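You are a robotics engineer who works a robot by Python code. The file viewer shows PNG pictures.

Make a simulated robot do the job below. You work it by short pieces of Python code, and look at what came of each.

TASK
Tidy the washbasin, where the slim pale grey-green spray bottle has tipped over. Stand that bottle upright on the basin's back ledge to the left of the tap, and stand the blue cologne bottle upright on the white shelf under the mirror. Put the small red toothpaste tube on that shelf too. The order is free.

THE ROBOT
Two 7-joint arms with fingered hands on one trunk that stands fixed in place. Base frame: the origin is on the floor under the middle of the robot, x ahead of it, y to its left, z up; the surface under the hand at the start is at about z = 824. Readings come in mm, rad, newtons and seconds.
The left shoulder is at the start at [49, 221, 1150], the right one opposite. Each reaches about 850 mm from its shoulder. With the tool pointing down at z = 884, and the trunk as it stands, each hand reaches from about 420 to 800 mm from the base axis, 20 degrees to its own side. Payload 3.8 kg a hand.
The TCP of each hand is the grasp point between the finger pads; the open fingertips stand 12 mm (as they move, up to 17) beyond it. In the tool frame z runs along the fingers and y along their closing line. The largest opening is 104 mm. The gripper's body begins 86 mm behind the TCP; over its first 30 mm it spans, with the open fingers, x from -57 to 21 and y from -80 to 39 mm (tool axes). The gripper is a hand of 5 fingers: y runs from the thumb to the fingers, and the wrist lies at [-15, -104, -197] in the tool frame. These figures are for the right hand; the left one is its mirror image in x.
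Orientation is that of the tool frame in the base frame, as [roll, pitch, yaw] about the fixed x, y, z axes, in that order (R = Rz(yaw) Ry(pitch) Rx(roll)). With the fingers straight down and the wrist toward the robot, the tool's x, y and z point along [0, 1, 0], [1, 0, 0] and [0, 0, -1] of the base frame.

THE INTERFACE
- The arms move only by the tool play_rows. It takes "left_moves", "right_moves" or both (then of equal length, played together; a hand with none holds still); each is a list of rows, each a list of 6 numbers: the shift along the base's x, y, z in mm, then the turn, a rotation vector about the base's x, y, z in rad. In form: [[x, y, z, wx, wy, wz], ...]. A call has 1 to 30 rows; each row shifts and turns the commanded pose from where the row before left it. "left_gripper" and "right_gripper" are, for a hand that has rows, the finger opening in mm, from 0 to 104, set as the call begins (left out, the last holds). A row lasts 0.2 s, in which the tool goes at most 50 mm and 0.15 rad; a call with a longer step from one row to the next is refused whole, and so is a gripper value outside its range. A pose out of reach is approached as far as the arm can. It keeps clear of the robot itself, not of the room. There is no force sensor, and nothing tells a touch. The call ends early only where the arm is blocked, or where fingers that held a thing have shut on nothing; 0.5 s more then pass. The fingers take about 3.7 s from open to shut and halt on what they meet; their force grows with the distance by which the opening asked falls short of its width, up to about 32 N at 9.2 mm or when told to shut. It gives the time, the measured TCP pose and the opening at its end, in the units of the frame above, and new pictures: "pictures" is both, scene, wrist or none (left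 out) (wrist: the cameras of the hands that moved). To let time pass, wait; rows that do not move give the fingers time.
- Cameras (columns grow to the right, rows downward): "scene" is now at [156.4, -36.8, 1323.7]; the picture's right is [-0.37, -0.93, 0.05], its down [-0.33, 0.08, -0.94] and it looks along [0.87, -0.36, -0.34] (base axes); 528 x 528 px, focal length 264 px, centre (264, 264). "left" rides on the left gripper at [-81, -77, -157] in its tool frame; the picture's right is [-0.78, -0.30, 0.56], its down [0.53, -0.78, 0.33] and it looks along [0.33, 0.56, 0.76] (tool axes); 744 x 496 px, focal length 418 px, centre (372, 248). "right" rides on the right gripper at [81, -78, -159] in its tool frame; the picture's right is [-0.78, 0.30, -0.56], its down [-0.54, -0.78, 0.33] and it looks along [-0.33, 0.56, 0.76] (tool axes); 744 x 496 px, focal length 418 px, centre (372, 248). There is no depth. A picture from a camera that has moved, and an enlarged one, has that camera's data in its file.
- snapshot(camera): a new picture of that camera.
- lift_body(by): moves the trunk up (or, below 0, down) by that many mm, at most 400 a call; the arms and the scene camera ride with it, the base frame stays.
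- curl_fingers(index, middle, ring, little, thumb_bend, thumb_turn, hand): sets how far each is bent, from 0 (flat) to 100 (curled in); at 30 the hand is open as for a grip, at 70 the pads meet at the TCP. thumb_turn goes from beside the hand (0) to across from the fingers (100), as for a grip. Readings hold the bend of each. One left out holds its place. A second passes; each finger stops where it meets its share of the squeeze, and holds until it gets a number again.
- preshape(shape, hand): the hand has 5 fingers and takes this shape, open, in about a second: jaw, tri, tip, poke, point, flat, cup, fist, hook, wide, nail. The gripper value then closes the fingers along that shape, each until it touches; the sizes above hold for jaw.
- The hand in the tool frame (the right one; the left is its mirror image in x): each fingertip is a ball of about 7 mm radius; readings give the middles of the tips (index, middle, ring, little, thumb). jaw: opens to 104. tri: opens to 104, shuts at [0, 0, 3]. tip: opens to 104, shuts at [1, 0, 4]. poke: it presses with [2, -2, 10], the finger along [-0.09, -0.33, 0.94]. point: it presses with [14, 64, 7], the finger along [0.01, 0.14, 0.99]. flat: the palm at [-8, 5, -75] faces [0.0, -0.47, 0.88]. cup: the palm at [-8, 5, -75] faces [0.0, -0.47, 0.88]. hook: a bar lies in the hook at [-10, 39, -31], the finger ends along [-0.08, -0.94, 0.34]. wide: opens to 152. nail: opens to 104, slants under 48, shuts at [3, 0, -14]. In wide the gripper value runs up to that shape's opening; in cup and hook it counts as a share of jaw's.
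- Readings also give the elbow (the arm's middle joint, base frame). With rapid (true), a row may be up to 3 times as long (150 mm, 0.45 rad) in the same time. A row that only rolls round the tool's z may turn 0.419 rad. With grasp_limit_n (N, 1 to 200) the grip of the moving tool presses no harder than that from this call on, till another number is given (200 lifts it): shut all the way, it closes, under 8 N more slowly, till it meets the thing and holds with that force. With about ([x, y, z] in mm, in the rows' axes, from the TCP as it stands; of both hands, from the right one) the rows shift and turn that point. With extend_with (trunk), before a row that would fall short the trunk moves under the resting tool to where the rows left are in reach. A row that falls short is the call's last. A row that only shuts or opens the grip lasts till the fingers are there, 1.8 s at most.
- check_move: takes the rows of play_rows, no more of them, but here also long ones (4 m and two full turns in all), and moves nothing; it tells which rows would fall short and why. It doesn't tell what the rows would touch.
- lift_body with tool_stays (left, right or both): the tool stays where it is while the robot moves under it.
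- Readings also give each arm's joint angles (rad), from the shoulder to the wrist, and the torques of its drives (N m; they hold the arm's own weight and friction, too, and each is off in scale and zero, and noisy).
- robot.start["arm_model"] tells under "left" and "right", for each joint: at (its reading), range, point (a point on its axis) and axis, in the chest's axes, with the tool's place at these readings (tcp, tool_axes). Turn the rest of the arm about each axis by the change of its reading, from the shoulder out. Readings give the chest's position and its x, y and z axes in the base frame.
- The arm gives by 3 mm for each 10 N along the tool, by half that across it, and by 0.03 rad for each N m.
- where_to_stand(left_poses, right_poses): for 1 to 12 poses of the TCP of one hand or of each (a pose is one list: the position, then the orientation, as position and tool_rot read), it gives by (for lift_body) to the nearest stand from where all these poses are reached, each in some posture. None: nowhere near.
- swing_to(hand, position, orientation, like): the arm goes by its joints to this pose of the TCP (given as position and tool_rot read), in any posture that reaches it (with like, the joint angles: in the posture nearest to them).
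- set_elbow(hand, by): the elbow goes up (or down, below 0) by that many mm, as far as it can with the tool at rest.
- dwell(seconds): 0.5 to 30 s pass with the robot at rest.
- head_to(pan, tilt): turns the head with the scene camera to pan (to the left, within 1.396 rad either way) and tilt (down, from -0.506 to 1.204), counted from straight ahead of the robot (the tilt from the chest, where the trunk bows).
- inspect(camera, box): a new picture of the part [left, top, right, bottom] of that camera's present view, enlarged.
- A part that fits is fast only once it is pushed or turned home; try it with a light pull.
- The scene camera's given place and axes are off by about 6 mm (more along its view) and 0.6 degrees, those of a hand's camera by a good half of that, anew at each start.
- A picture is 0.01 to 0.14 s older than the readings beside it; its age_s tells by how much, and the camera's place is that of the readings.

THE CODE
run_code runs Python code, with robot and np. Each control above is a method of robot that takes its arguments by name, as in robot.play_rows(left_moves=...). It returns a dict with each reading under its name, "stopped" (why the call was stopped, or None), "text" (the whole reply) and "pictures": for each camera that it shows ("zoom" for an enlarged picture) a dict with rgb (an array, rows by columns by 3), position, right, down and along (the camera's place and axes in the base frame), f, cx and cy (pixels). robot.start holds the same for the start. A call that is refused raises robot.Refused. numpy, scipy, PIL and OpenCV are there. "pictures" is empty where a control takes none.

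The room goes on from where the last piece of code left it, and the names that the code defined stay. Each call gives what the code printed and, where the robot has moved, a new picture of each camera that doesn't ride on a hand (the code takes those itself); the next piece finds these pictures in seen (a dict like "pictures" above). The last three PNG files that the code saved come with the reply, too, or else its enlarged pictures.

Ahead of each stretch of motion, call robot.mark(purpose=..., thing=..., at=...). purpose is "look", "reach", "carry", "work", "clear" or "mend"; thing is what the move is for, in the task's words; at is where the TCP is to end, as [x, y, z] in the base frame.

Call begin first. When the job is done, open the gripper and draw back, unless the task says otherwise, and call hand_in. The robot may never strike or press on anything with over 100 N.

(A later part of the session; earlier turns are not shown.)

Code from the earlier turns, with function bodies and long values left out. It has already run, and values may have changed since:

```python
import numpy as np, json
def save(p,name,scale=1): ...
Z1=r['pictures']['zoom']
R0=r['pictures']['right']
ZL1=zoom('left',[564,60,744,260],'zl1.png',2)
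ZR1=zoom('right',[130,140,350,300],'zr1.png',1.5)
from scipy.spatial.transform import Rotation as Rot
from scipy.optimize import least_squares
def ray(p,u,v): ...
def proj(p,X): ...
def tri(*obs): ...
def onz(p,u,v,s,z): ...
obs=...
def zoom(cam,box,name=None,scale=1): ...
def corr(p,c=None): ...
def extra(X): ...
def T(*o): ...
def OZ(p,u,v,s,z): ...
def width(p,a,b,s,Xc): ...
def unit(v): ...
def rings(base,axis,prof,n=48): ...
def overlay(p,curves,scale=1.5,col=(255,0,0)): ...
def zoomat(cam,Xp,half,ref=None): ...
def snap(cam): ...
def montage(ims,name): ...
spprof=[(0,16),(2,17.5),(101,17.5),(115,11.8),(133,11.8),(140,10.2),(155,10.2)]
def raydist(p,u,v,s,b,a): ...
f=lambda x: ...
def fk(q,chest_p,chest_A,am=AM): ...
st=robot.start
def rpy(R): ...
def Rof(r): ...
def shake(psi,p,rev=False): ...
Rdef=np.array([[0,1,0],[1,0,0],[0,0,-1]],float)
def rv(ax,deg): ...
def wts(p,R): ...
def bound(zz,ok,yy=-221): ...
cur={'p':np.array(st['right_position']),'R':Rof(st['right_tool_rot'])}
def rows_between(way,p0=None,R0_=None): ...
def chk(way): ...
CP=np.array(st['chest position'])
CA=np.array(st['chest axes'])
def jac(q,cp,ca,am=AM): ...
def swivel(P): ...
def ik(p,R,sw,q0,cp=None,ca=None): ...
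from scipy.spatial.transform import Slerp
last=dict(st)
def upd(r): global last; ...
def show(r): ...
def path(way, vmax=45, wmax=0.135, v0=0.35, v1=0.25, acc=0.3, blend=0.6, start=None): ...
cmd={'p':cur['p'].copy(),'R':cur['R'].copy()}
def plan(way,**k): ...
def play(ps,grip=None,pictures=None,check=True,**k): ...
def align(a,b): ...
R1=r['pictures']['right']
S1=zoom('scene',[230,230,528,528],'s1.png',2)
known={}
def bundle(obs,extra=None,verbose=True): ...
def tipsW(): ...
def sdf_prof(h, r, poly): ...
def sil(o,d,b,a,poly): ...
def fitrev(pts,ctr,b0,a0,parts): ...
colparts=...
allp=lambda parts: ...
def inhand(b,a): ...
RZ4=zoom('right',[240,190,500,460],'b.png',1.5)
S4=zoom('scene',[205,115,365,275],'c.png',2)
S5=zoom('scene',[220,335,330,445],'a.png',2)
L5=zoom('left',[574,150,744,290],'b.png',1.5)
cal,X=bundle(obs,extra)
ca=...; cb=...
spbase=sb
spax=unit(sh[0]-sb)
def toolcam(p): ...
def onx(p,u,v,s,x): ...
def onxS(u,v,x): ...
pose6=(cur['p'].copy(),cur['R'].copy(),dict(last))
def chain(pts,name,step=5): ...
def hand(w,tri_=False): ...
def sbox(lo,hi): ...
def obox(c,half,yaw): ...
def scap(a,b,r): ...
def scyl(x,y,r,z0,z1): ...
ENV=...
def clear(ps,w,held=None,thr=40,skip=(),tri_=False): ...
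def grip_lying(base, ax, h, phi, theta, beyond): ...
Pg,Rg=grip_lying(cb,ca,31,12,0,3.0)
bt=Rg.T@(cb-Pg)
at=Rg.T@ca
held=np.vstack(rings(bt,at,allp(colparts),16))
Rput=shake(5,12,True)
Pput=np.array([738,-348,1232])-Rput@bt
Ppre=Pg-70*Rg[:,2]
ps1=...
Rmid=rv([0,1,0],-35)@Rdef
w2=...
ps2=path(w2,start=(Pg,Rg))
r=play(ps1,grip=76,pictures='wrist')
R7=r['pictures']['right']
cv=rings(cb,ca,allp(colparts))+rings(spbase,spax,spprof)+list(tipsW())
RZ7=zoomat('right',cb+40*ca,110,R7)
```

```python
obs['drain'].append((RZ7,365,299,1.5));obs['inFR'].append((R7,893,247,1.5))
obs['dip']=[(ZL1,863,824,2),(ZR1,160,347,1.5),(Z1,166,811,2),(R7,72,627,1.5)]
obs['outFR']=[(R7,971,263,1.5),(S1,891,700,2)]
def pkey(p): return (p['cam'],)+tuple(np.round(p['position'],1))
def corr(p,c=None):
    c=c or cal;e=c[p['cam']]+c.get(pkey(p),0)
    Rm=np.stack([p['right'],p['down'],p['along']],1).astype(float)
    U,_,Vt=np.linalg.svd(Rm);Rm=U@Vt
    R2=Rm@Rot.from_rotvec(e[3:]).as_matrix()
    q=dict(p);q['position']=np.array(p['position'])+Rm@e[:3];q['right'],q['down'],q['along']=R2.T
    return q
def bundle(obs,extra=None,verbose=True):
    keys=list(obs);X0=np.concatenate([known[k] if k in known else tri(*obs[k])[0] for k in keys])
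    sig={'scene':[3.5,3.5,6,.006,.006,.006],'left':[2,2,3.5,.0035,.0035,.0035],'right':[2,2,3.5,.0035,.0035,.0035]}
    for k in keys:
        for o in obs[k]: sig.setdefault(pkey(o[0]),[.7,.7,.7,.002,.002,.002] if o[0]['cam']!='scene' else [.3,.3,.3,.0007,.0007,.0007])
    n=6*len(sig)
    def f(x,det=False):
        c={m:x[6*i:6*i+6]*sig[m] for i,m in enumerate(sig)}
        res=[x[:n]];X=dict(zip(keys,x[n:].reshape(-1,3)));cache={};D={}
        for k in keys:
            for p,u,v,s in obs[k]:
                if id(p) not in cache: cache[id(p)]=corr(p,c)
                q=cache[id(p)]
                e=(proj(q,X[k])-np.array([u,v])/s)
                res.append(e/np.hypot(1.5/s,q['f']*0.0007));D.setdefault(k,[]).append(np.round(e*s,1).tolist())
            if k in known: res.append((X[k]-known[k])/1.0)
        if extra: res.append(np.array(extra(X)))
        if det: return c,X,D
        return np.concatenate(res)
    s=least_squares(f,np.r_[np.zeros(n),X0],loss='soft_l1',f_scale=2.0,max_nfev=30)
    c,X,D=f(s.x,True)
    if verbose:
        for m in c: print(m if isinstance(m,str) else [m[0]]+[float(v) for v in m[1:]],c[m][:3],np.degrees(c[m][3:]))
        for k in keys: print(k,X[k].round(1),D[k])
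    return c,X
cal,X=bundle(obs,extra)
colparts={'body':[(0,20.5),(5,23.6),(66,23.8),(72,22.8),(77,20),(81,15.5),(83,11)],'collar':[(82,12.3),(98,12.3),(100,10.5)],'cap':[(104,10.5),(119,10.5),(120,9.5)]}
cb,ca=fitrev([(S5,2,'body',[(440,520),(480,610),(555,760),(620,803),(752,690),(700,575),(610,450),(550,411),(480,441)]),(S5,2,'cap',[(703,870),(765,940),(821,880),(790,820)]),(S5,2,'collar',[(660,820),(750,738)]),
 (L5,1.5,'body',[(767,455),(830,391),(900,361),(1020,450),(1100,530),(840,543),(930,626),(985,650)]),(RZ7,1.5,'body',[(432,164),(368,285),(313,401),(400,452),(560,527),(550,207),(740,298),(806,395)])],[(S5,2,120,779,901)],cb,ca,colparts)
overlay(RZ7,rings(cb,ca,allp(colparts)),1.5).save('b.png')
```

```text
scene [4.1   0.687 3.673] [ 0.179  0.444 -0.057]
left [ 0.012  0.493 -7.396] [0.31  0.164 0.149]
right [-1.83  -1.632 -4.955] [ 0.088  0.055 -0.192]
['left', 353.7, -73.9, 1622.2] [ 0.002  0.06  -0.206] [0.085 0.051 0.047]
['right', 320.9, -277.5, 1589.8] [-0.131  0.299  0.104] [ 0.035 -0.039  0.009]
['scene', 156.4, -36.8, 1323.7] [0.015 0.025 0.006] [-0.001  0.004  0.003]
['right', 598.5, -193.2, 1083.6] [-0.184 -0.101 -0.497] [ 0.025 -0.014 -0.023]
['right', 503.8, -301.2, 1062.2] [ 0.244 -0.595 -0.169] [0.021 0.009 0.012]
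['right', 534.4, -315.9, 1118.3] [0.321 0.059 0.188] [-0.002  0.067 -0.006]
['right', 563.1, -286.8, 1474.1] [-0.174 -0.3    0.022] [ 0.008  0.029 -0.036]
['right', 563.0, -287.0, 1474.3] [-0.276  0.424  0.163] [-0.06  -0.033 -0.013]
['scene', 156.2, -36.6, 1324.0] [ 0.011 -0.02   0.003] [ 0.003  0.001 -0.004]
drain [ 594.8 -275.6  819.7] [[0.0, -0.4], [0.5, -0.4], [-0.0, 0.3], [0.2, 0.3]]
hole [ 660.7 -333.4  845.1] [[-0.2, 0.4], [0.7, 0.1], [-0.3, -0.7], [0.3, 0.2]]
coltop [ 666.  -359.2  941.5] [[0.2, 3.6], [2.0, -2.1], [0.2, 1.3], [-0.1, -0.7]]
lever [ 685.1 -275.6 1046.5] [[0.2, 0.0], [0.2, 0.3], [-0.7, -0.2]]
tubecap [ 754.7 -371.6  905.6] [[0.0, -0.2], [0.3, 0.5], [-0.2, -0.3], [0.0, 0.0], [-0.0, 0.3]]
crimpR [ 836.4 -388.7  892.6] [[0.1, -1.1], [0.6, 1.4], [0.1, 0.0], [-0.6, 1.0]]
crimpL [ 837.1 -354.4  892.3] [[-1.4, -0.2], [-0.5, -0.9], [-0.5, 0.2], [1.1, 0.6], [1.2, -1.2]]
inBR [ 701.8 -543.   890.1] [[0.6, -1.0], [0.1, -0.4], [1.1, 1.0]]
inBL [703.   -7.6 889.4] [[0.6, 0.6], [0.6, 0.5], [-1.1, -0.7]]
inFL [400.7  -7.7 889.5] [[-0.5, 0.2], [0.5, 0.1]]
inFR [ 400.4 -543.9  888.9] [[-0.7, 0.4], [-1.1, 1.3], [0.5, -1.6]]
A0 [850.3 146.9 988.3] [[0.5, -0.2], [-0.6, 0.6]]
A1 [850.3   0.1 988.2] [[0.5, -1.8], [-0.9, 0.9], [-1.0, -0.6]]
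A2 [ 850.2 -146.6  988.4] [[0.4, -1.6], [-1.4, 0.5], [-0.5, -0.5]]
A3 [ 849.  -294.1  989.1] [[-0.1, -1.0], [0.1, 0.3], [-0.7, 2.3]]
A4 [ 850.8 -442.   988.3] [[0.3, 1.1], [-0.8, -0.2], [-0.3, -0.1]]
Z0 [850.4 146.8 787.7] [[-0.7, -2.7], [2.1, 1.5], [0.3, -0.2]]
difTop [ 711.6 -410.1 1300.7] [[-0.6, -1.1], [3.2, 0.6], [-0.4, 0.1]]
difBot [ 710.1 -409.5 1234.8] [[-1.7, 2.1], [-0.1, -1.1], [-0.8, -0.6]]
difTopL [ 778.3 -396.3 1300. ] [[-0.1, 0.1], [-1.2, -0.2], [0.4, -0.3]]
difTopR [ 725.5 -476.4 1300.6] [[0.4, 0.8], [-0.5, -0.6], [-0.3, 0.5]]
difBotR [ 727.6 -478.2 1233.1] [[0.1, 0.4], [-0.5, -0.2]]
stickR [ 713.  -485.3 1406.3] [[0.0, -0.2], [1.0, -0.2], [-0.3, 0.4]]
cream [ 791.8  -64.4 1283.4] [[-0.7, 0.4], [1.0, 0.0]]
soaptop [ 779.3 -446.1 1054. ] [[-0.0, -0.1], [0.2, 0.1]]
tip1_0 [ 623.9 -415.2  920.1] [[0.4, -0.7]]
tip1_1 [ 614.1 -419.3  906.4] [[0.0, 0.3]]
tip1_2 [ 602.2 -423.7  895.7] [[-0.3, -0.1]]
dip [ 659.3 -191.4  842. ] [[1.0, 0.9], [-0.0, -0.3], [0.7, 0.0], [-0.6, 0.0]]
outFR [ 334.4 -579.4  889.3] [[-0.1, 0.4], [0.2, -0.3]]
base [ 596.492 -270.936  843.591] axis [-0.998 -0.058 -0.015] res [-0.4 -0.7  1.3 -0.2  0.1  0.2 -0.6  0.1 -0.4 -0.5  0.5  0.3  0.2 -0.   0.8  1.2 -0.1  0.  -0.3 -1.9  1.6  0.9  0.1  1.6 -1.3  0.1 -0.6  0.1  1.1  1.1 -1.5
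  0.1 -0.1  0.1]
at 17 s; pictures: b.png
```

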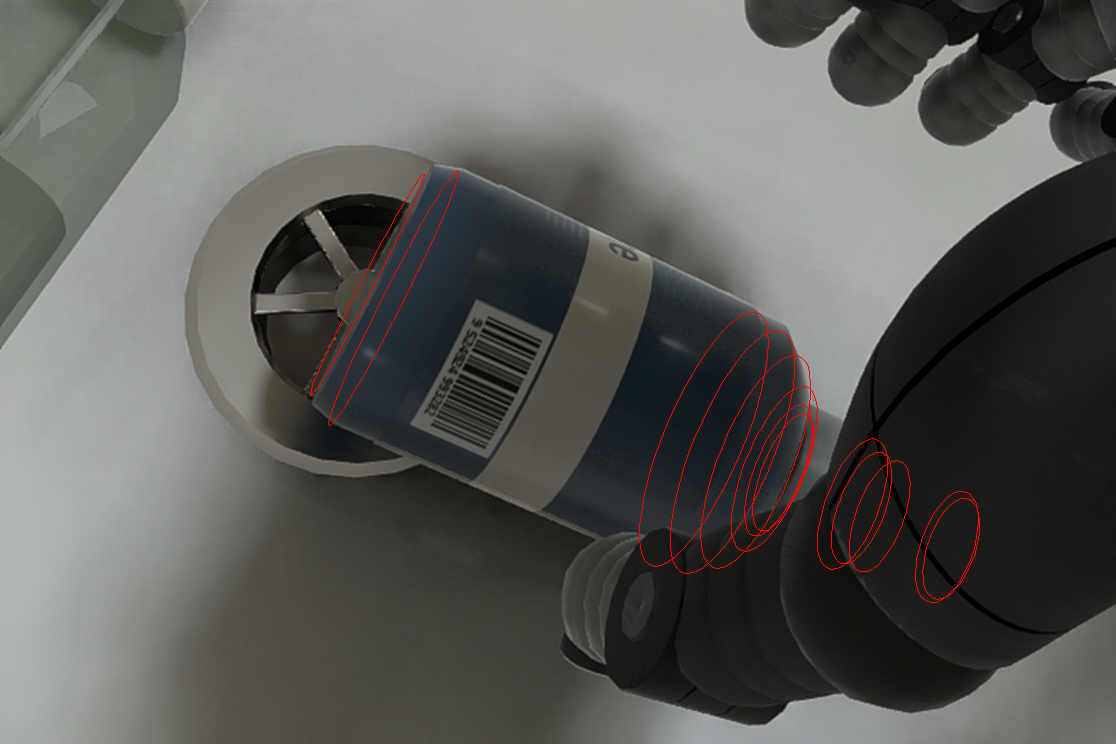

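```python
def cmdoff():
    c=robot.check_move(right_moves=[[0,0,0,0,0,0]]);F=np.array(c['right fingertips at the last pose, as now bent (base frame)'])
    return (F-(np.array(last['right_fingertips'])@cmd['R'].T+cmd['p'])).mean(0)
print(cmdoff())
cb=np.array([595.6,-271.2,842.8]);ca=unit([-0.998,-0.055,0.0])
Pg,Rg=grip_lying(cb,ca,31,12,0,2.5);print(Pg)
robot.mark(purpose='mend',thing='blue cologne bottle',at=Pg.round(1).tolist())
off=(cmdoff()+cur['p']-cmd['p'])/2;print(off)
r=play(plan([(Pg-off,Rg)],vmax=25),grip=66,pictures='wrist')
cv=rings(cb,ca,allp(colparts))+list(tipsW())
overlay(r['pictures']['right'],cv,1.5).save('a.png')
S8=zoomat('scene',cur['p'],60);overlay(S8,cv,2).save('b.png')
def rel(b,a):
    for t in tipsW():
        d=t-b;h=d@a;print(round(h,1),(d-h*a).round(1),round(np.linalg.norm(d-h*a),1))
rel(cb,ca);print(cmdoff())
```

```text
[-0.063  0.912 -0.31 ]
[ 564.647 -272.906  845.3  ]
[-0.124  2.039  1.173]
6 rows; err [-1.77   1.744 -0.127] [-0.004 -0.002 -0.005]
stopped None t 18.2
  right_position [563.0, -273.2, 844.0]
  right_tool_rot [3.137, -0.211, 0.051]
  right_gripper_width 64.8
  right_bend [44.0, 45.0, 44.0, 45.0, 46.0, 99.0]
  right_fingertips [[6.3, 39.8, 3.7], [-10.8, 39.8, 4.2], [-26.9, 40.6, 1.3], [-42.4, 40.8, -12.0], [0.0, -39.1, 3.1]]
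  right_joint angles [1.691, 0.735, -1.878, 1.621, 0.983, -1.651, 2.555]
  right_joint torques [15.91, 0.07, 7.76, -0.06, -0.75, -0.4, 0.03]
  right_elbow [285.2, -396.8, 1137.9]
  chest position [9.3, -1.7, 1155.7]
25.9 [  2.2 -40.   -0.9] 40.1
42.5 [  2.2 -39.9  -5. ] 40.3
58.9 [  2.2 -40.6  -5.5] 41.1
76.8 [  2.2 -40.7   4.2] 41.0
31.8 [-2.1 38.8 -2. ] 38.9
[ 0.091  0.481 -0.2  ]
at 18 s; pictures: scene, a.png, b.png
```

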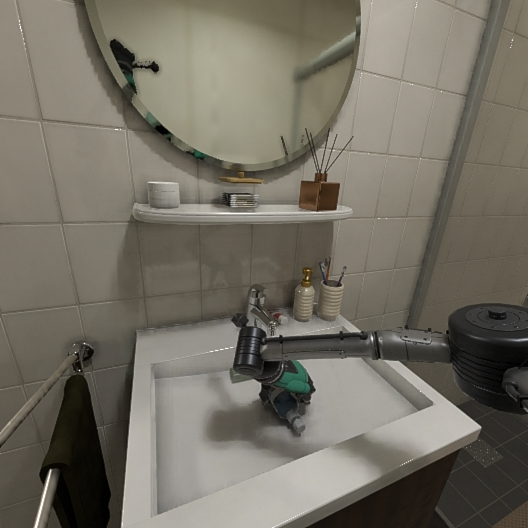

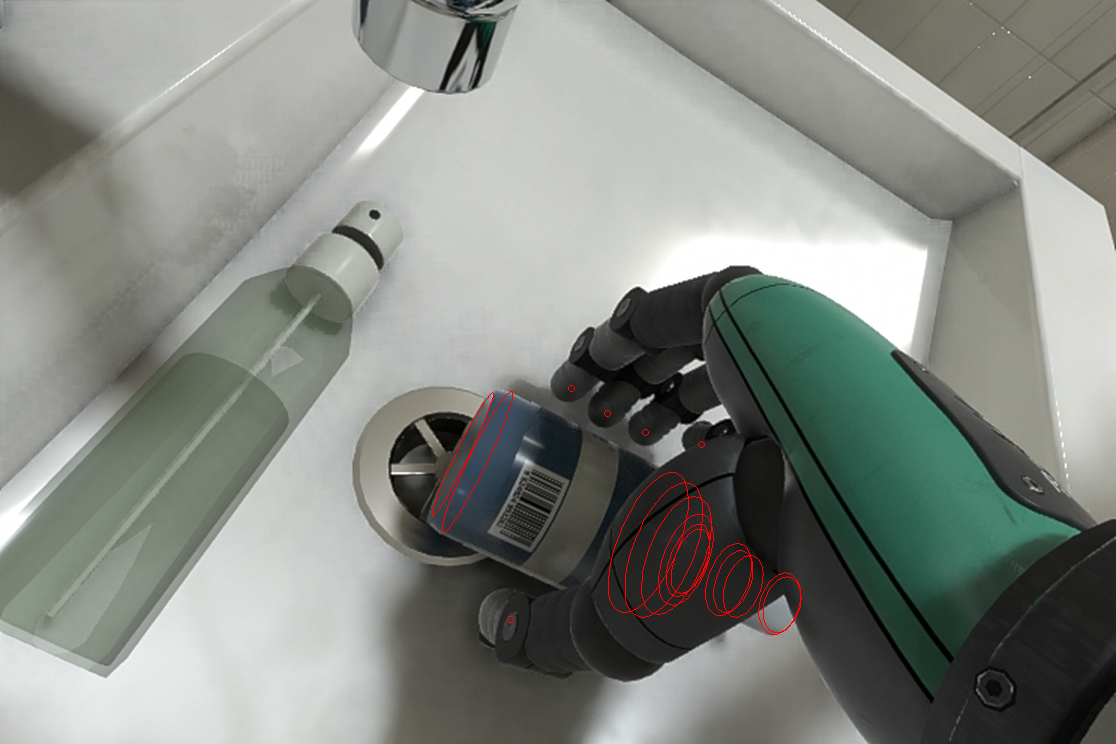

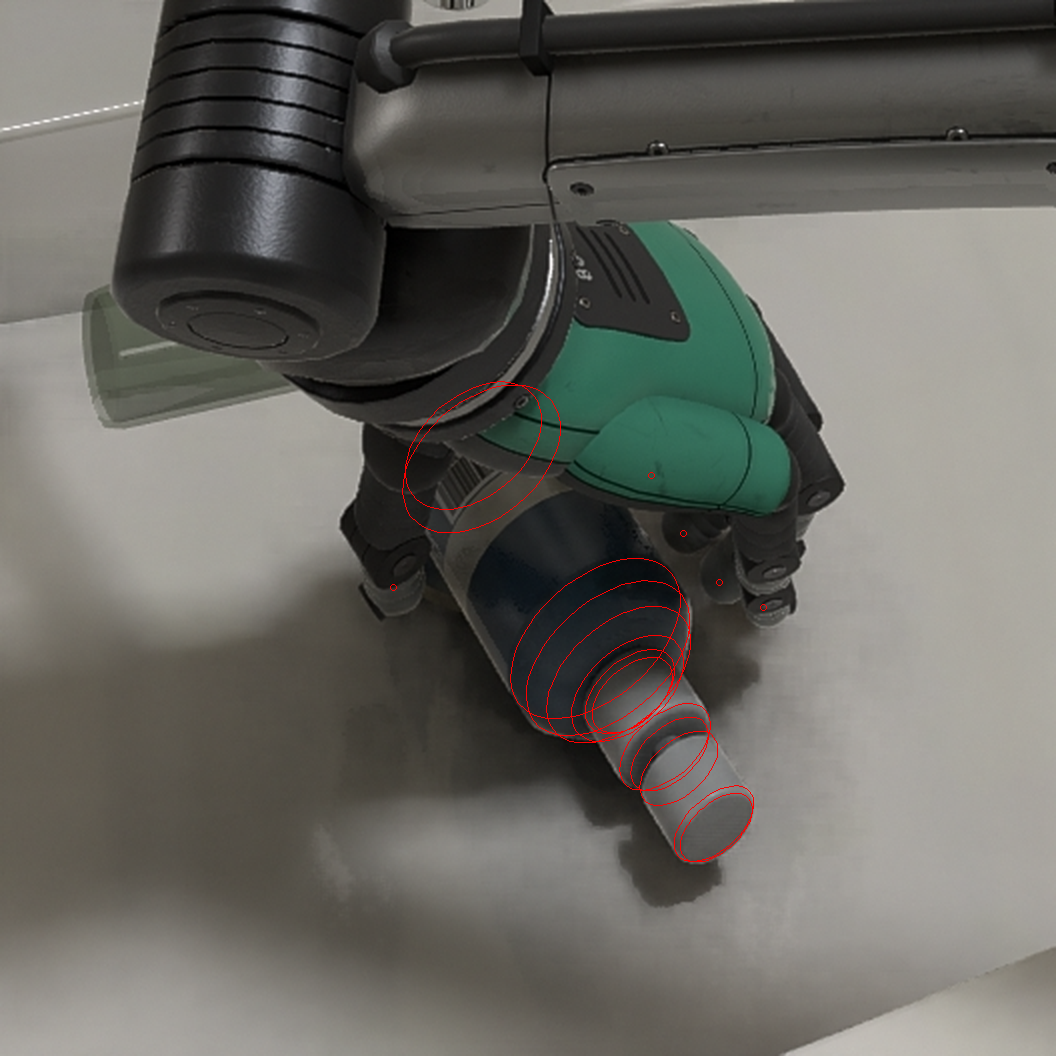

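```python
R8=r['pictures']['right']
Pc=cmd['p']+[2,0,1.5]
r=play([(Pc,Rg),(Pc,Rg)],grip=0,grasp_limit_n=30,pictures='wrist')
cv=rings(cb,ca,allp(colparts))+list(tipsW())
overlay(r['pictures']['right'],cv,1.5).save('a.png')
S9=zoomat('scene',cur['p'],60);overlay(S9,cv,2).save('b.png')
rel(cb,ca);print(r['text'])
```

```text
2 rows; err [-0.07   0.444 -0.727] [-0.004 -0.002 -0.005]
stopped None t 19.1
  right_position [566.7, -274.5, 844.9]
  right_tool_rot [3.137, -0.211, 0.051]
  right_gripper_width 47.1
  right_bend [53.0, 53.0, 52.0, 47.0, 52.0, 100.0]
  right_fingertips [[6.4, 30.1, 4.1], [-11.6, 29.3, 4.2], [-27.1, 30.0, 0.9], [-41.8, 37.2, -11.2], [-0.7, -31.2, 2.7]]
  right_joint angles [1.693, 0.733, -1.874, 1.614, 0.984, -1.651, 2.548]
  right_joint torques [16.1, 0.02, 7.83, 0.45, -0.67, -0.37, 0.01]
  right_elbow [286.6, -397.4, 1138.2]
  chest position [9.3, -1.6, 1155.7]
22.1 [  1.8 -31.8  -0.4] 31.9
39.6 [  1.7 -30.9  -4.3] 31.3
55.5 [  1.7 -31.6  -4.3] 31.9
72.4 [  2.1 -38.6   4.5] 38.9
29.0 [-1.6 29.4 -0.8] 29.5
time: 19.1
left_position: [430.6, 7.1, 1463.5]
left_tool_rot: [-3.141, 0.0, 1.571]
left_gripper_width: 103.4
left_shape: jaw
left_bend: [30.0, 30.0, 30.0, 30.0, 30.0, 97.0]
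left_fingertips: [[-5.5, 58.5, 3.3], [11.3, 59.5, 4.0], [28.2, 60.8, -0.4], [43.1, 56.7, -18.6], [-0.5, -58.5, 1.7]]
left_joint angles: [2.69, -0.068, -1.243, 0.525, 1.484, -2.011, 0.632]
left_joint torques: [10.84, 5.08, 2.25, -1.33, -0.48, 0.8, 0.02]
left_elbow: [204.4, 174.1, 1395.3]
right_position: [566.7, -274.5, 844.9]
right_tool_rot: [3.137, -0.211, 0.051]
right_gripper_width: 47.1
right_shape: jaw
right_bend: [53.0, 53.0, 52.0, 47.0, 52.0, 100.0]
right_fingertips: [[6.4, 30.1, 4.1], [-11.6, 29.3, 4.2], [-27.1, 30.0, 0.9], [-41.8, 37.2, -11.2], [-0.7, -31.2, 2.7]]
right_joint angles: [1.693, 0.733, -1.874, 1.614, 0.984, -1.651, 2.548]
right_joint torques: [16.1, 0.02, 7.83, 0.45, -0.67, -0.37, 0.01]
right_elbow: [286.6, -397.4, 1138.2]
right joints allow a turn about the tool's z of: [0.873, -1.92]
trunk travel left (down, up): [-228.0, 228.0]
chest position: [9.3, -1.6, 1155.7]
chest axes: [[0.9905, 0.0, -0.1376], [0.0, 1.0, 0.0001], [0.1376, -0.0001, 0.9905]]
head pan, tilt: [-0.379, 0.218]
at 19 s; pictures: scene, a.png, b.png
```

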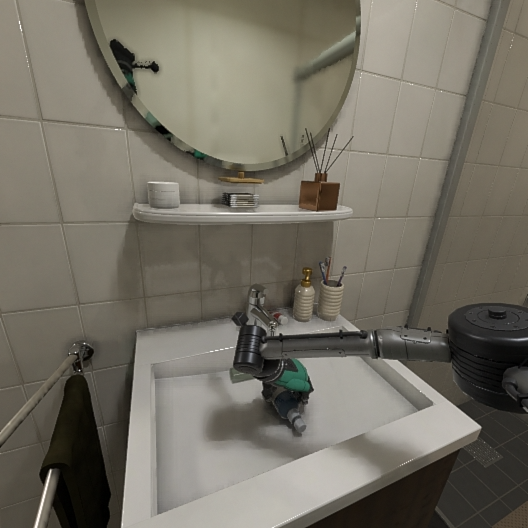

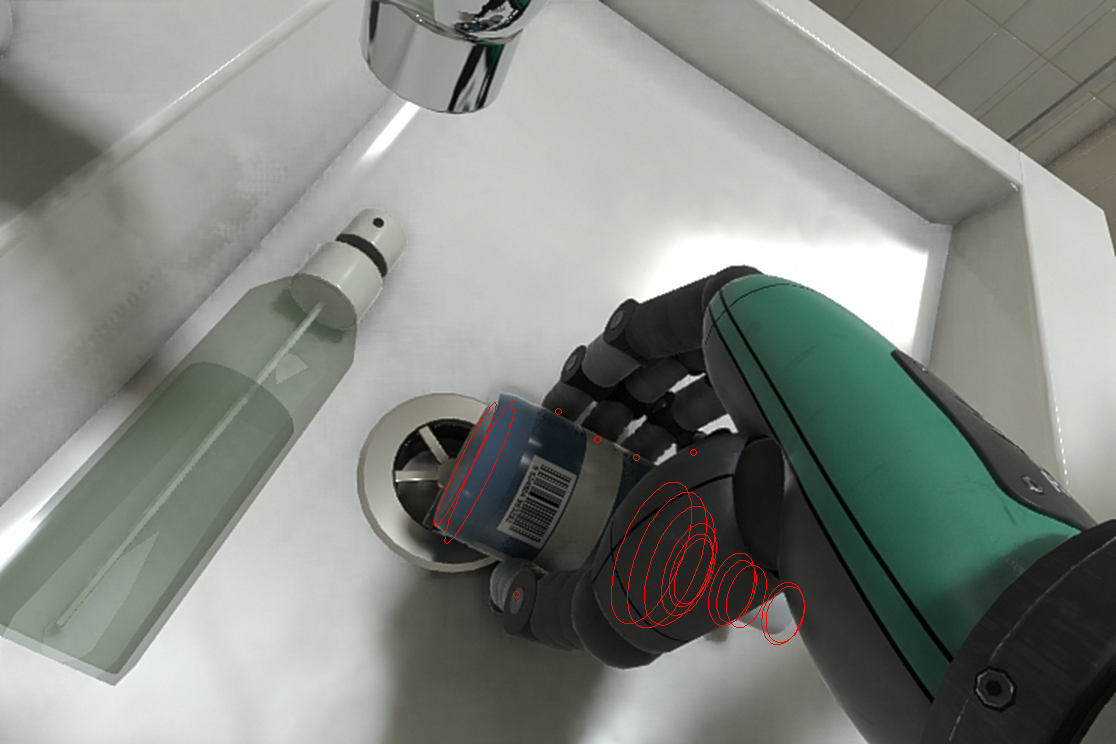

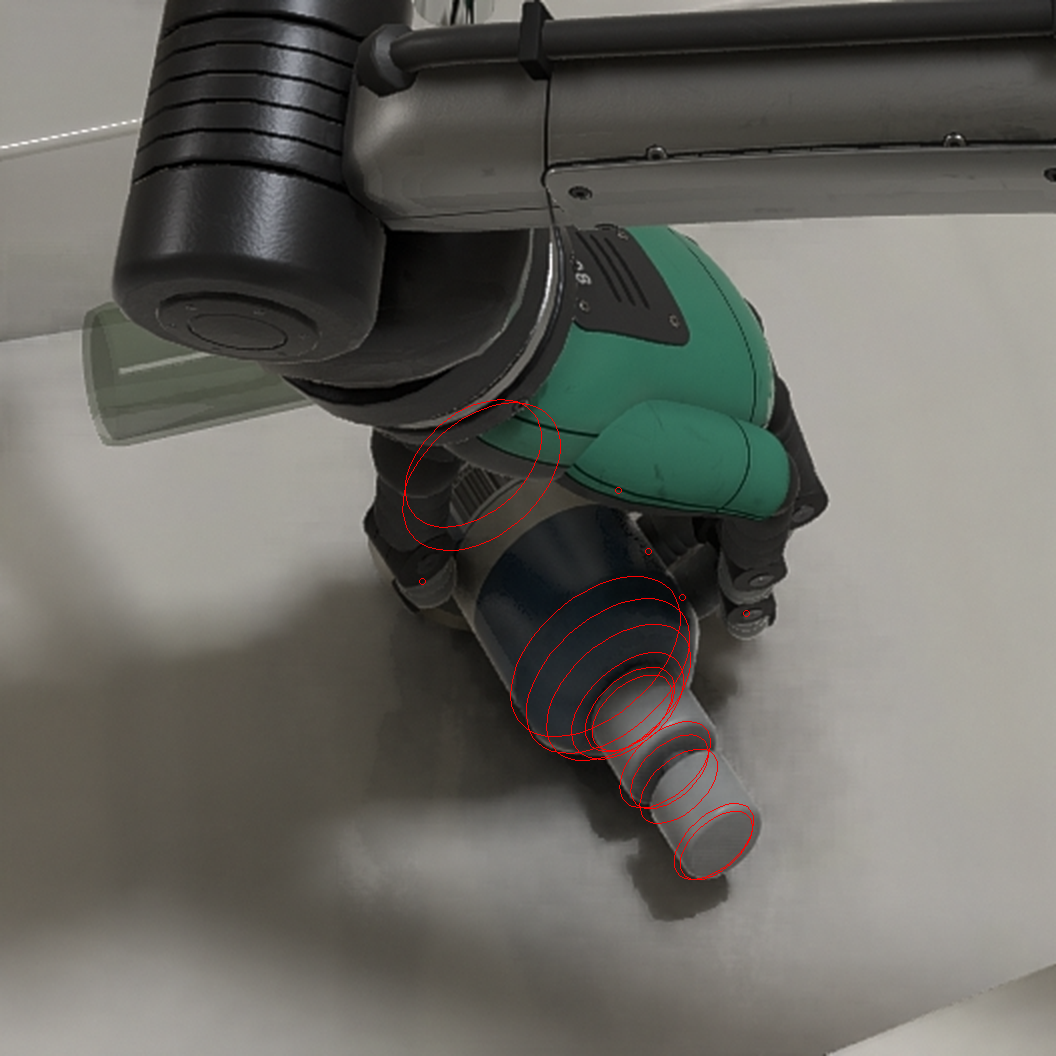

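```python
r=robot.dwell(seconds=0.8);upd(r);show(r)
RZ9=zoom('right',[260,230,560,460],'a.png',1.5)
rel(cb,ca)
```

```text
stopped None t 19.9
  right_position [566.4, -274.3, 844.8]
  right_tool_rot [3.137, -0.211, 0.051]
  right_gripper_width 38.3
  right_bend [54.0, 54.0, 55.0, 46.0, 55.0, 100.0]
  right_fingertips [[6.6, 27.5, 4.2], [-11.3, 27.4, 2.6], [-26.7, 27.5, 0.5], [-43.2, 40.4, -12.7], [1.5, -27.6, 2.8]]
  right_joint angles [1.691, 0.733, -1.874, 1.614, 0.984, -1.649, 2.548]
  right_joint torques [16.45, 0.59, 8.03, -0.04, -0.85, -0.41, 0.07]
  right_elbow [286.6, -397.4, 1138.2]
  chest position [9.2, -1.6, 1155.7]
22.1 [  1.6 -29.   -0.6] 29.0
40.0 [  1.6 -28.8  -2.8] 29.0
55.5 [  1.6 -28.8  -4. ] 29.2
74.4 [  2.3 -41.6   5.6] 42.0
27.1 [-1.4 26.1 -0.5] 26.1
at 20 s; pictures: scene, a.png
```

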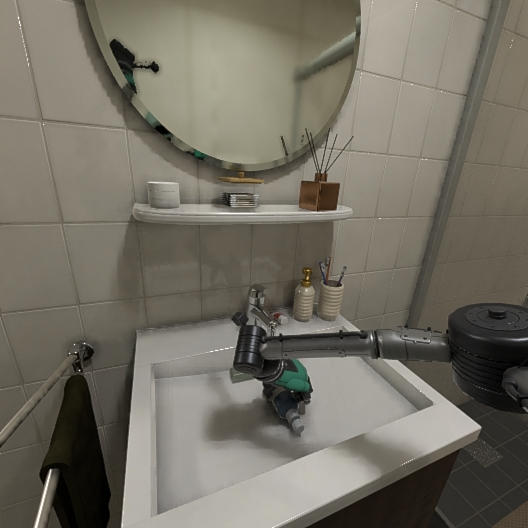

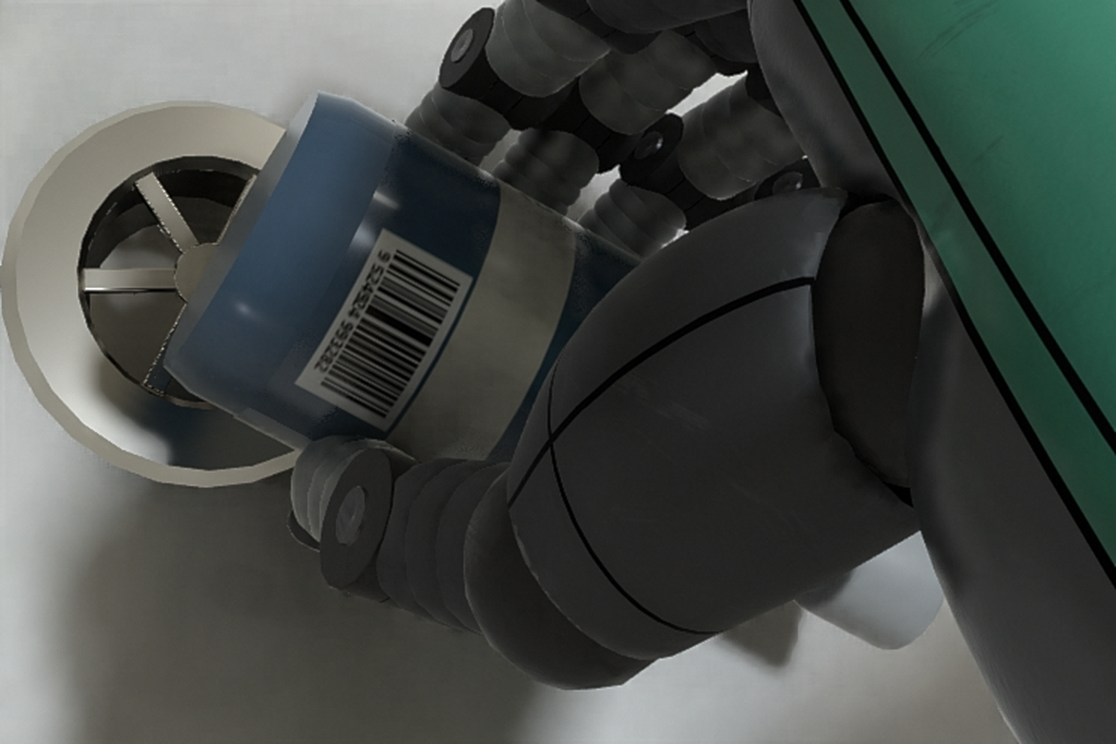

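```python
bt,at=inhand(cb,ca);print(bt,at)
robot.mark(purpose='carry',thing='blue cologne bottle',at=[735,-341,1263])
r=play(plan([(Pc+[-6,0,32],Rg)],vmax=20),pictures='wrist')
RZ10=zoom('right',[260,230,560,460],'a.png',1.5)
def world(bt,at): return cur['R']@bt+cur['p'],cur['R']@at
S10=zoomat('scene',cur['p'],60);overlay(S10,rings(*world(bt,at),allp(colparts)),2).save('b.png')
```

```text
[28.251 -1.645  8.089] [-0.978  0.005 -0.209]
4 rows; err [ 0.43  -0.156 -2.327] [-0.004 -0.004 -0.005]
stopped None t 21.1
  right_position [561.2, -275.1, 875.3]
  right_tool_rot [3.137, -0.213, 0.051]
  right_gripper_width 37.4
  right_bend [54.0, 54.0, 55.0, 46.0, 55.0, 100.0]
  right_fingertips [[6.6, 27.5, 4.2], [-10.9, 27.9, 3.5], [-28.5, 26.5, -0.6], [-43.2, 40.4, -12.7], [0.0, -28.1, 2.4]]
  right_joint angles [1.756, 0.764, -1.868, 1.672, 1.021, -1.698, 2.536]
  right_joint torques [16.9, 0.04, 8.46, -0.21, -0.8, -0.58, -0.02]
  right_elbow [278.8, -403.7, 1151.8]
  chest position [9.5, -1.7, 1155.6]
at 21 s; pictures: scene, a.png, b.png
```

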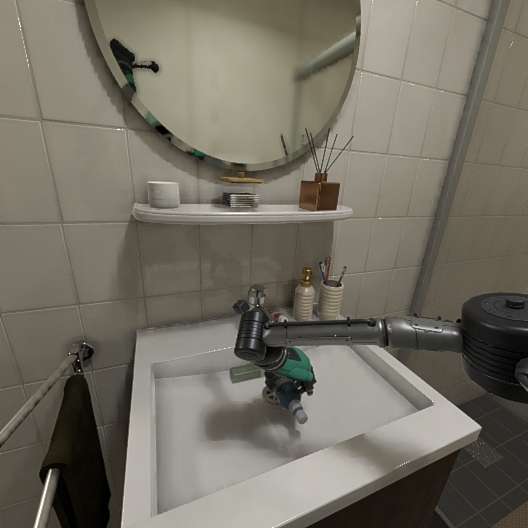

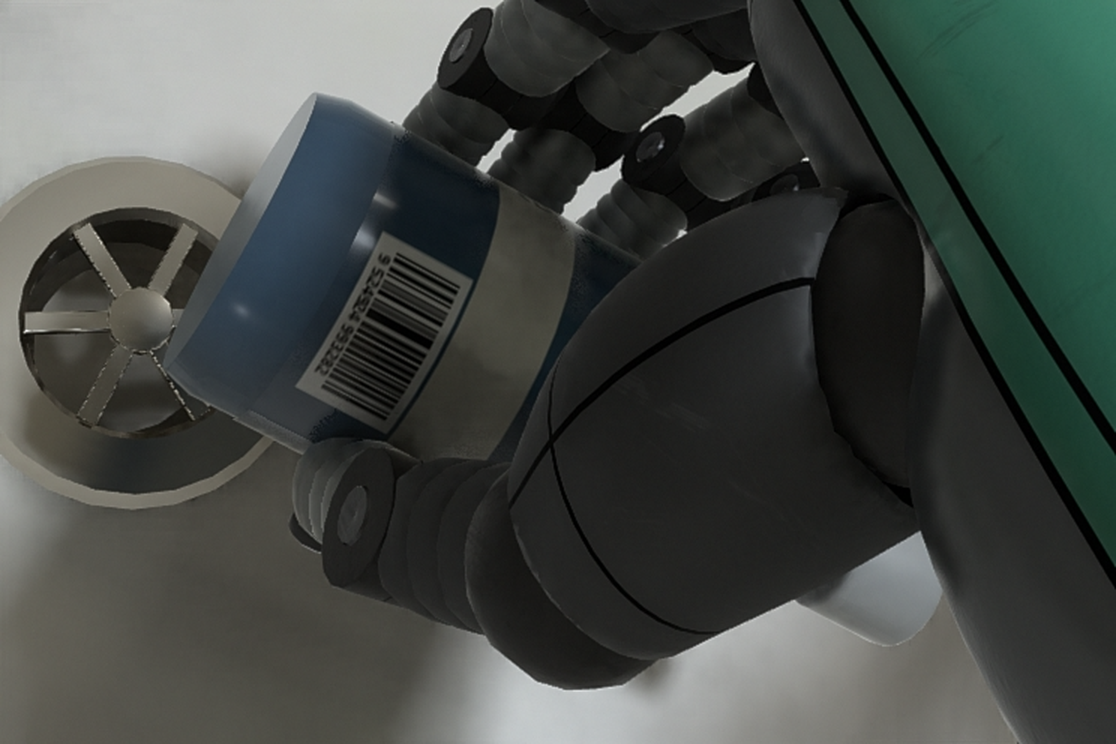

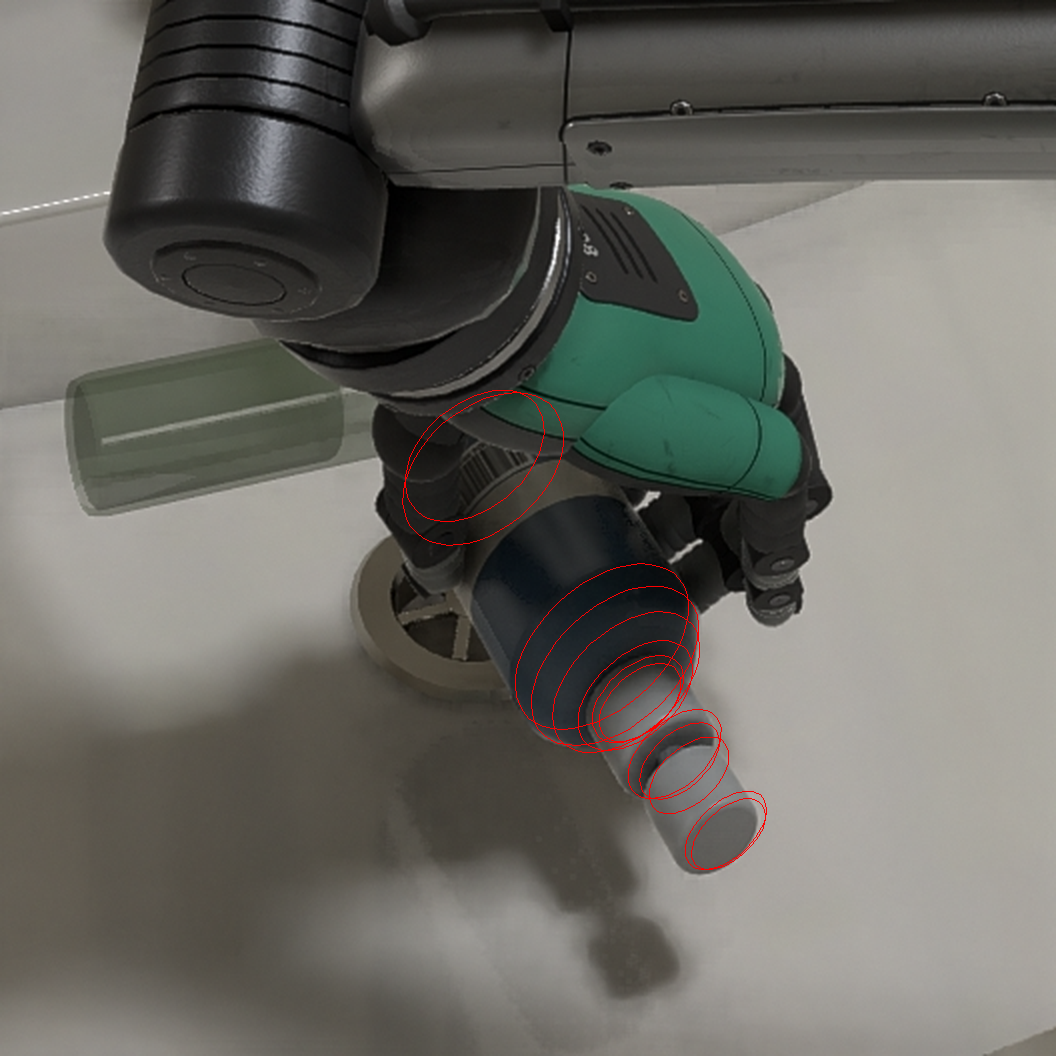

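```python
held=np.vstack(rings(bt,at,allp(colparts),16))
Rput=shake(5,12,True);Pput=np.array([738,-341,1233])-Rput@bt
ps=plan([([555,-315,905],Rmid),([590,-350,1015],Rput)],v1=0.4,blend=1.5)
print(len(ps),clear(ps,44,held,60))
rest=path([([620,-352,1260],Rput),(Pput+[-70,-6,22],Rput),(Pput+[0,0,14],Rput),(Pput,Rput)],start=ps[-1])
c=chk(ps[1::2]+[ps[-1]]+rest);print(c);assert 'every row' in c
r=play(ps,pictures='wrist')
RZ11=zoom('right',[260,230,560,460],'a.png',1.5)
S11=zoomat('scene',cur['p']+[0,0,25],60);overlay(S11,rings(*world(bt,at),allp(colparts)),2).save('b.png')
save(r['pictures']['right'],'c.png',1.5);R11=r['pictures']['right']
```

```text
27 {'front': (30.9, 'cam', 20), 'spout': (34.4, 'index', 20), 'floor': (36.4, 'held', 0), 'aer': (41.0, 'index', 18), 'spray': (57.4, 'held', 0)}
right hand would fall short: row 13, 14, 15, 16, 17, 18, 19, 20, 21, 22, 23, 24, 25 (row 13: joint 3, 5, 7 at its end (1 is at the shoulder); short by 7.0 mm and 0.105 rad; another posture of the arm reaches the last pose; with extend_with the robot looks for a place from which the rows are in reach)
Traceback (most recent call last):
  File "code33", line 7, in <module>
    c=chk(ps[1::2]+[ps[-1]]+rest);print(c);assert 'every row' in c
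                                                  ^^^^^^^^^^^^^^^^
AssertionError
at 21 s; pictures: scene
```

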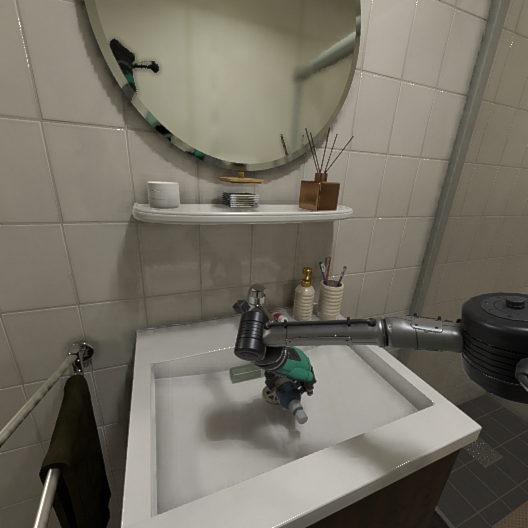

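```python
def chk(way):
    r=robot.check_move(right_moves=rows_between(way,cmd['p'],cmd['R']));return '\n'.join(l for l in r['text'].split('\n') if 'fingertips' not in l)
def simq(q,ps,sub=6):
    q=np.array(q,float);out=[]
    p0,R0_,P,J=jac(q,CP,CA)
    for p,R in ps:
        w=Rot.from_matrix(R@R0_.T).as_rotvec()
        for t in np.linspace(0,1,sub+1)[1:]:
            pt=p0+(np.array(p)-p0)*t;Rt=Rot.from_rotvec(w*t).as_matrix()@R0_
            for it in range(2):
                a,b,P,J=jac(q,CP,CA);e=np.r_[(pt-a)/300,Rot.from_matrix(Rt@b.T).as_rotvec()]
                q=q+J.T@np.linalg.solve(J@J.T+1e-5*np.eye(6),e)
        p0,R0_=np.array(p,float),R;out.append(np.r_[q,swivel(P)])
    return np.array(out)
print(simq(pose6[2]['right_joint angles'],ps1+[(Pg,Rg)])[-2:])
for th in (35,20,10,0,-10):
    Rm=rv([0,1,0],-th)@Rdef
    ps=plan([([555,-315,905],Rm),([590,-350,1015],Rput)],v1=0.4,blend=1.5)
    rest=path([([620,-352,1260],Rput),(Pput+[-70,-6,22],Rput),(Pput+[0,0,14],Rput),(Pput,Rput)],start=ps[-1])
    Q=simq(last['right_joint angles'],ps+rest)
    print(th,len(ps),clear(ps,44,held,45),'\n',Q[[len(ps)//2,3*len(ps)//4,len(ps)-1,-1]].round(2),'\n',chk(ps)[:150],'\n',chk(ps[1::2]+[ps[-1]]+rest)[:190])
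```

```text
[[ 1.562  0.807 -1.519  1.709  0.895 -1.902  2.41  87.279]
 [ 1.467  0.762 -1.578  1.623  0.813 -1.768  2.452 88.777]]
35 27 {'front': (30.9, 'cam', 20), 'spout': (34.4, 'index', 20), 'floor': (36.4, 'held', 0), 'aer': (41.0, 'index', 18)} 
 [[  1.96   1.45  -2.29   2.12  -0.35  -0.65   1.79 103.48]
 [  2.     1.56  -2.23   1.96  -1.78  -0.25   2.32 100.93]
 [  2.12   1.52  -2.22   1.74  -3.08  -0.52   3.08  99.22]
 [  2.21   0.87  -1.94   0.9   -3.35  -0.84   3.73  96.92]] 
 right hand would fall short: row 26 (row 26: joint 3, 5, 7 at its end (1 is at the shoulder); short by 6.0 mm and 0.087 rad; another posture of the ar 
 right hand would fall short: row 13, 14, 15, 16, 17, 18, 19, 20, 21, 22, 23, 24, 25 (row 13: joint 3, 5 at its end (1 is at the shoulder); short by 5.0 mm and 0.052 rad; another posture of t
20 28 {'spout': (32.0, 'middle', 18), 'floor': (36.6, 'held', 0), 'aer': (38.9, 'middle', 18), 'front': (44.8, 'cam', 23)} 
 [[  2.     1.44  -2.18   2.09   0.24  -0.57   1.2  100.02]
 [  1.92   1.56  -2.08   1.98  -1.57  -0.09   2.11  98.52]
 [  1.99   1.52  -2.09   1.74  -3.1   -0.52   3.09  98.66]
 [  2.15   0.89  -1.82   0.9   -3.46  -0.85   3.77  92.04]] 
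 right hand would fall short: row 25, 27 (row 25: joint 3, 7 at its end (1 is at the shoulder); short by 5.0 mm and 0.07 rad; another posture of the ar 
 right hand would fall short: row 13, 14, 15, 16, 17, 18, 19, 20, 21, 22, 23, 24, 25, 26 (row 13: joint 3, 7 at its end (1 is at the shoulder); short by 14.0 mm and 0.192 rad; another posture
10 28 {'spout': (27.8, 'middle', 15), 'aer': (34.6, 'middle', 15), 'floor': (36.8, 'held', 0)} 
 [[ 2.    1.4  -2.11  2.05  0.61 -0.63  0.88 99.  ]
 [ 1.98  1.56 -2.1   1.99  0.02 -0.04  0.53 97.41]
 [ 0.4   1.47 -0.42  1.74 -0.23  0.53  0.16 90.65]
 [ 1.63  0.76 -0.68  0.9  -1.25  1.09  0.92 44.27]] 
 every row is in reach 
 every row is in reach
0 29 {'spout': (21.5, 'middle', 16), 'aer': (28.4, 'middle', 16), 'floor': (36.7, 'held', 0)} 
 [[ 1.98  1.32 -2.01  1.96  0.93 -0.77  0.69 98.47]
 [ 2.    1.53 -2.08  2.02  0.66 -0.21  0.01 96.47]
 [ 1.94  1.52 -2.03  1.74  3.18 -0.52 -3.18 98.46]
 [ 2.13  0.89 -1.77  0.9   2.79 -0.86 -2.49 90.13]] 
 right hand would fall short: row 24 (row 24: the arm can't take that pose from this posture; short by 3.0 mm and 0.052 rad; another posture of the arm 
 right hand would fall short: row 12 (row 12: the arm can't take that pose from this posture; short by 3.0 mm and 0.052 rad; another posture of the arm reaches the last pose; with extend_with
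-10 30 {'spout': (16.1, 'middle', 17), 'aer': (23.0, 'middle', 17), 'floor': (36.6, 'held', 0)} 
 [[ 1.94  1.26 -1.92  1.89  1.1  -0.87  0.49 97.45]
 [ 1.94  1.52 -1.99  2.02  0.87 -0.28 -0.22 95.57]
 [ 1.86  1.52 -1.95  1.74  3.17 -0.52 -3.18 98.16]
 [ 2.09  0.89 -1.7   0.9   2.72 -0.87 -2.47 87.12]] 
 every row is in reach 
 every row is in reach
at 21 s; pictures: scene
```

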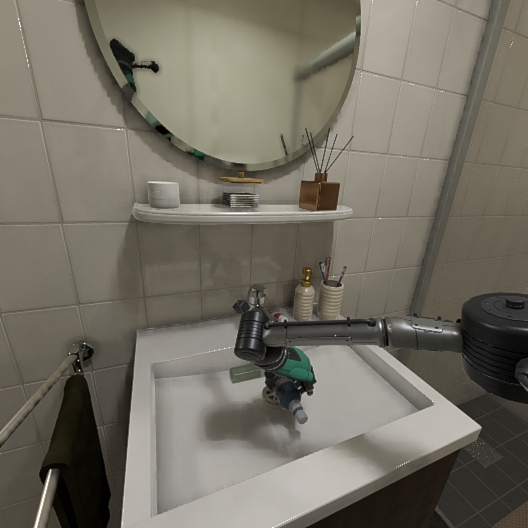

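```python
Ppp=Pput+[-80,-7,25]
for th,zm,xm in ((0,1050,550),(15,1080,550),(25,1100,560),(10,1130,550)):
    Rm=rv([0,1,0],-th)@Rdef
    ps=plan([([xm,-315,zm],Rm),([620,-350,1285],Rput),(Ppp,Rput)],blend=1.2,wmax=0.145)
    rest=path([(Pput+[0,0,14],Rput),(Pput,Rput)],start=ps[-1])
    Q=simq(last['right_joint angles'],ps+rest)
    print(th,zm,len(ps),clear(ps,44,held,45),'\n',Q[[len(ps)//4,len(ps)//2,3*len(ps)//4,len(ps)-1,-1]].round(2),Q[:,5].min(),Q[:,5].max(),'\n',chk(ps)[:150],'\n',chk(ps[1::2]+[ps[-1]]+rest)[:190])
qa=np.array(last['right_joint angles']);qb,e=ik(Ppp,Rput,45,np.array([1.5,0.9,-0.6,1.24,1.9,-1.1,-2]));print(qb)
js=[fk(qa+(qb-qa)*t,CP,CA)[:2] for t in np.linspace(0,1,21)];print(np.array([j[0] for j in js]).round(0),clear(js,44,held,60))
```

```text
0 1050 28 {'shelf': (25.8, 'held', 26), 'spout': (33.2, 'held', 6), 'aer': (36.7, 'held', 4), 'floor': (41.5, 'held', 0)} 
 [[ 2.03  1.16 -1.85  1.95  1.04 -1.32  1.41 95.75]
 [ 2.18  1.32 -1.73  1.92  1.29 -1.04  0.28 87.06]
 [ 2.19  1.41 -1.64  1.79  1.81 -0.64 -1.1  79.74]
 [ 2.06  1.18 -1.46  1.31  2.43 -0.85 -2.19 75.41]
 [ 1.96  0.89 -1.44  0.9   2.51 -0.9  -2.39 76.89]] -1.6843234258570026 -0.6393064745935438 
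 every row is in reach 
 every row is in reach
15 1080 27 {'shelf': (25.9, 'held', 25), 'spout': (30.6, 'held', 5), 'aer': (35.9, 'held', 4), 'floor': (42.6, 'held', 0)} 
 [[ 2.04  1.16 -1.91  2.06  0.83 -1.39  1.71 97.53]
 [ 2.23  1.42 -1.8   2.04  1.14 -0.9   0.46 86.36]
 [ 2.26  1.44 -1.73  1.81  1.87 -0.55 -1.14 80.47]
 [ 2.12  1.18 -1.56  1.31  2.48 -0.84 -2.21 77.7 ]
 [ 2.    0.9  -1.52  0.9   2.57 -0.89 -2.41 80.17]] -1.688470371048144 -0.5527819482705112 
 every row is in reach 
 every row is in reach
25 1100 27 {'spout': (25.8, 'held', 5), 'shelf': (26.0, 'held', 25), 'aer': (32.3, 'held', 4), 'floor': (42.9, 'held', 0)} 
 [[ 2.05  1.15 -1.94  2.1   0.72 -1.41  1.82 98.49]
 [ 2.26  1.47 -1.86  2.09  0.99 -0.79  0.58 86.27]
 [ 2.29  1.45 -1.79  1.81  1.96 -0.49 -1.22 81.04]
 [ 2.17  1.18 -1.61  1.31  2.51 -0.83 -2.23 79.11]
 [ 2.03  0.9  -1.57  0.9   2.62 -0.88 -2.43 82.18]] -1.6911857674944015 -0.4721925889388694 
 every row is in reach 
 every row is in reach
10 1130 28 {'shelf': (26.4, 'held', 26), 'spout': (29.7, 'held', 4), 'aer': (35.7, 'held', 3), 'floor': (44.1, 'held', 0)} 
 [[ 2.11  1.19 -1.83  2.02  0.98 -1.38  1.46 94.39]
 [ 2.26  1.34 -1.7   1.94  1.29 -1.02  0.29 83.83]
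 [ 2.21  1.41 -1.63  1.77  1.87 -0.63 -1.15 78.65]
 [ 2.07  1.18 -1.48  1.31  2.44 -0.85 -2.19 75.69]
 [ 1.97  0.89 -1.45  0.9   2.51 -0.9  -2.39 77.29]] -1.6902305237414963 -0.6250862296001608 
 every row is in reach 
 every row is in reach
[ 1.454  0.983 -0.514  1.306  1.879 -1.104 -1.99 ]
[[ 561. -275.  876.]
 [ 562. -261.  882.]
 [ 562. -248.  891.]
 [ 562. -236.  902.]
 [ 563. -227.  915.]
 [ 565. -221.  930.]
 [ 567. -217.  947.]
 [ 570. -215.  964.]
 [ 574. -215.  982.]
 [ 579. -218. 1000.]
 [ 586. -222. 1020.]
 [ 594. -228. 1040.]
 [ 603. -235. 1061.]
 [ 612. -244. 1083.]
 [ 622. -254. 1107.]
 [ 632. -265. 1132.]
 [ 640. -278. 1160.]
 [ 648. -293. 1189.]
 [ 653. -309. 1220.]
 [ 656. -327. 1253.]
 [ 656. -347. 1287.]] {'shelf': (-16.6, 'held', 16), 'spout': (2.2, 'ring', 7), 'aer': (9.2, 'ring', 7), 'lever': (32.4, 'held', 12), 'floor': (34.5, 'held', 0), 'sticks': (48.1, 'held', 20), 'swab': (52.6, 'held', 16), 'diff': (53.5, 'thumb', 20), 'spray': (56.4, 'held', 0)}
at 21 s; pictures: scene
```

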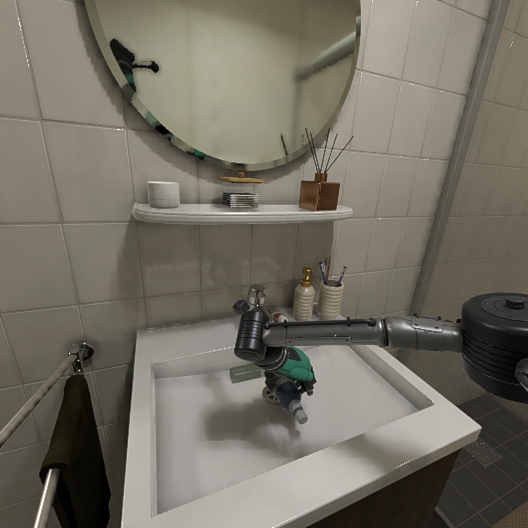

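```python
Ppp=Pput+[-80,-7,28]
ps=plan([([545,-315,1050],Rdef),([615,-350,1285],Rput),(Ppp,Rput)],blend=1.2,wmax=0.14)
print(len(ps),clear(ps,44,held,45))
robot.mark(purpose='carry',thing='blue cologne bottle',at=Pput.round(1).tolist())
r=play(ps,pictures='wrist')
R11=r['pictures']['right'];save(R11,'c.png',1.5)
RZ11=zoom('right',[260,230,560,460],'a.png',1.5)
S11=zoomat('scene',cur['p']+[0,0,10],70);overlay(S11,rings(*world(bt,at),allp(colparts)),2).save('b.png')
```

```text
29 {'shelf': (28.6, 'held', 27), 'spout': (35.6, 'held', 6), 'aer': (38.7, 'held', 4), 'floor': (41.3, 'held', 0)}
29 rows; err [0.874 2.139 1.285] [ 0.    -0.002 -0.001]
stopped None t 27.4
  right_position [656.7, -344.4, 1291.6]
  right_tool_rot [3.14, 1.363, -3.057]
  right_gripper_width 37.1
  right_bend [54.0, 54.0, 55.0, 46.0, 55.0, 100.0]
  right_fingertips [[6.6, 27.5, 4.2], [-10.9, 27.9, 3.5], [-27.2, 27.6, 0.3], [-43.2, 40.4, -12.7], [-0.2, -28.3, 2.6]]
  right_joint angles [2.047, 1.171, -1.449, 1.306, 2.417, -0.848, -2.182]
  right_joint torques [13.89, -3.65, 9.69, 0.33, 0.86, 1.03, 0.0]
  right_elbow [181.9, -478.3, 1207.4]
  chest position [10.5, -0.7, 1157.3]
at 27 s; pictures: scene, c.png, a.png, b.png
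```

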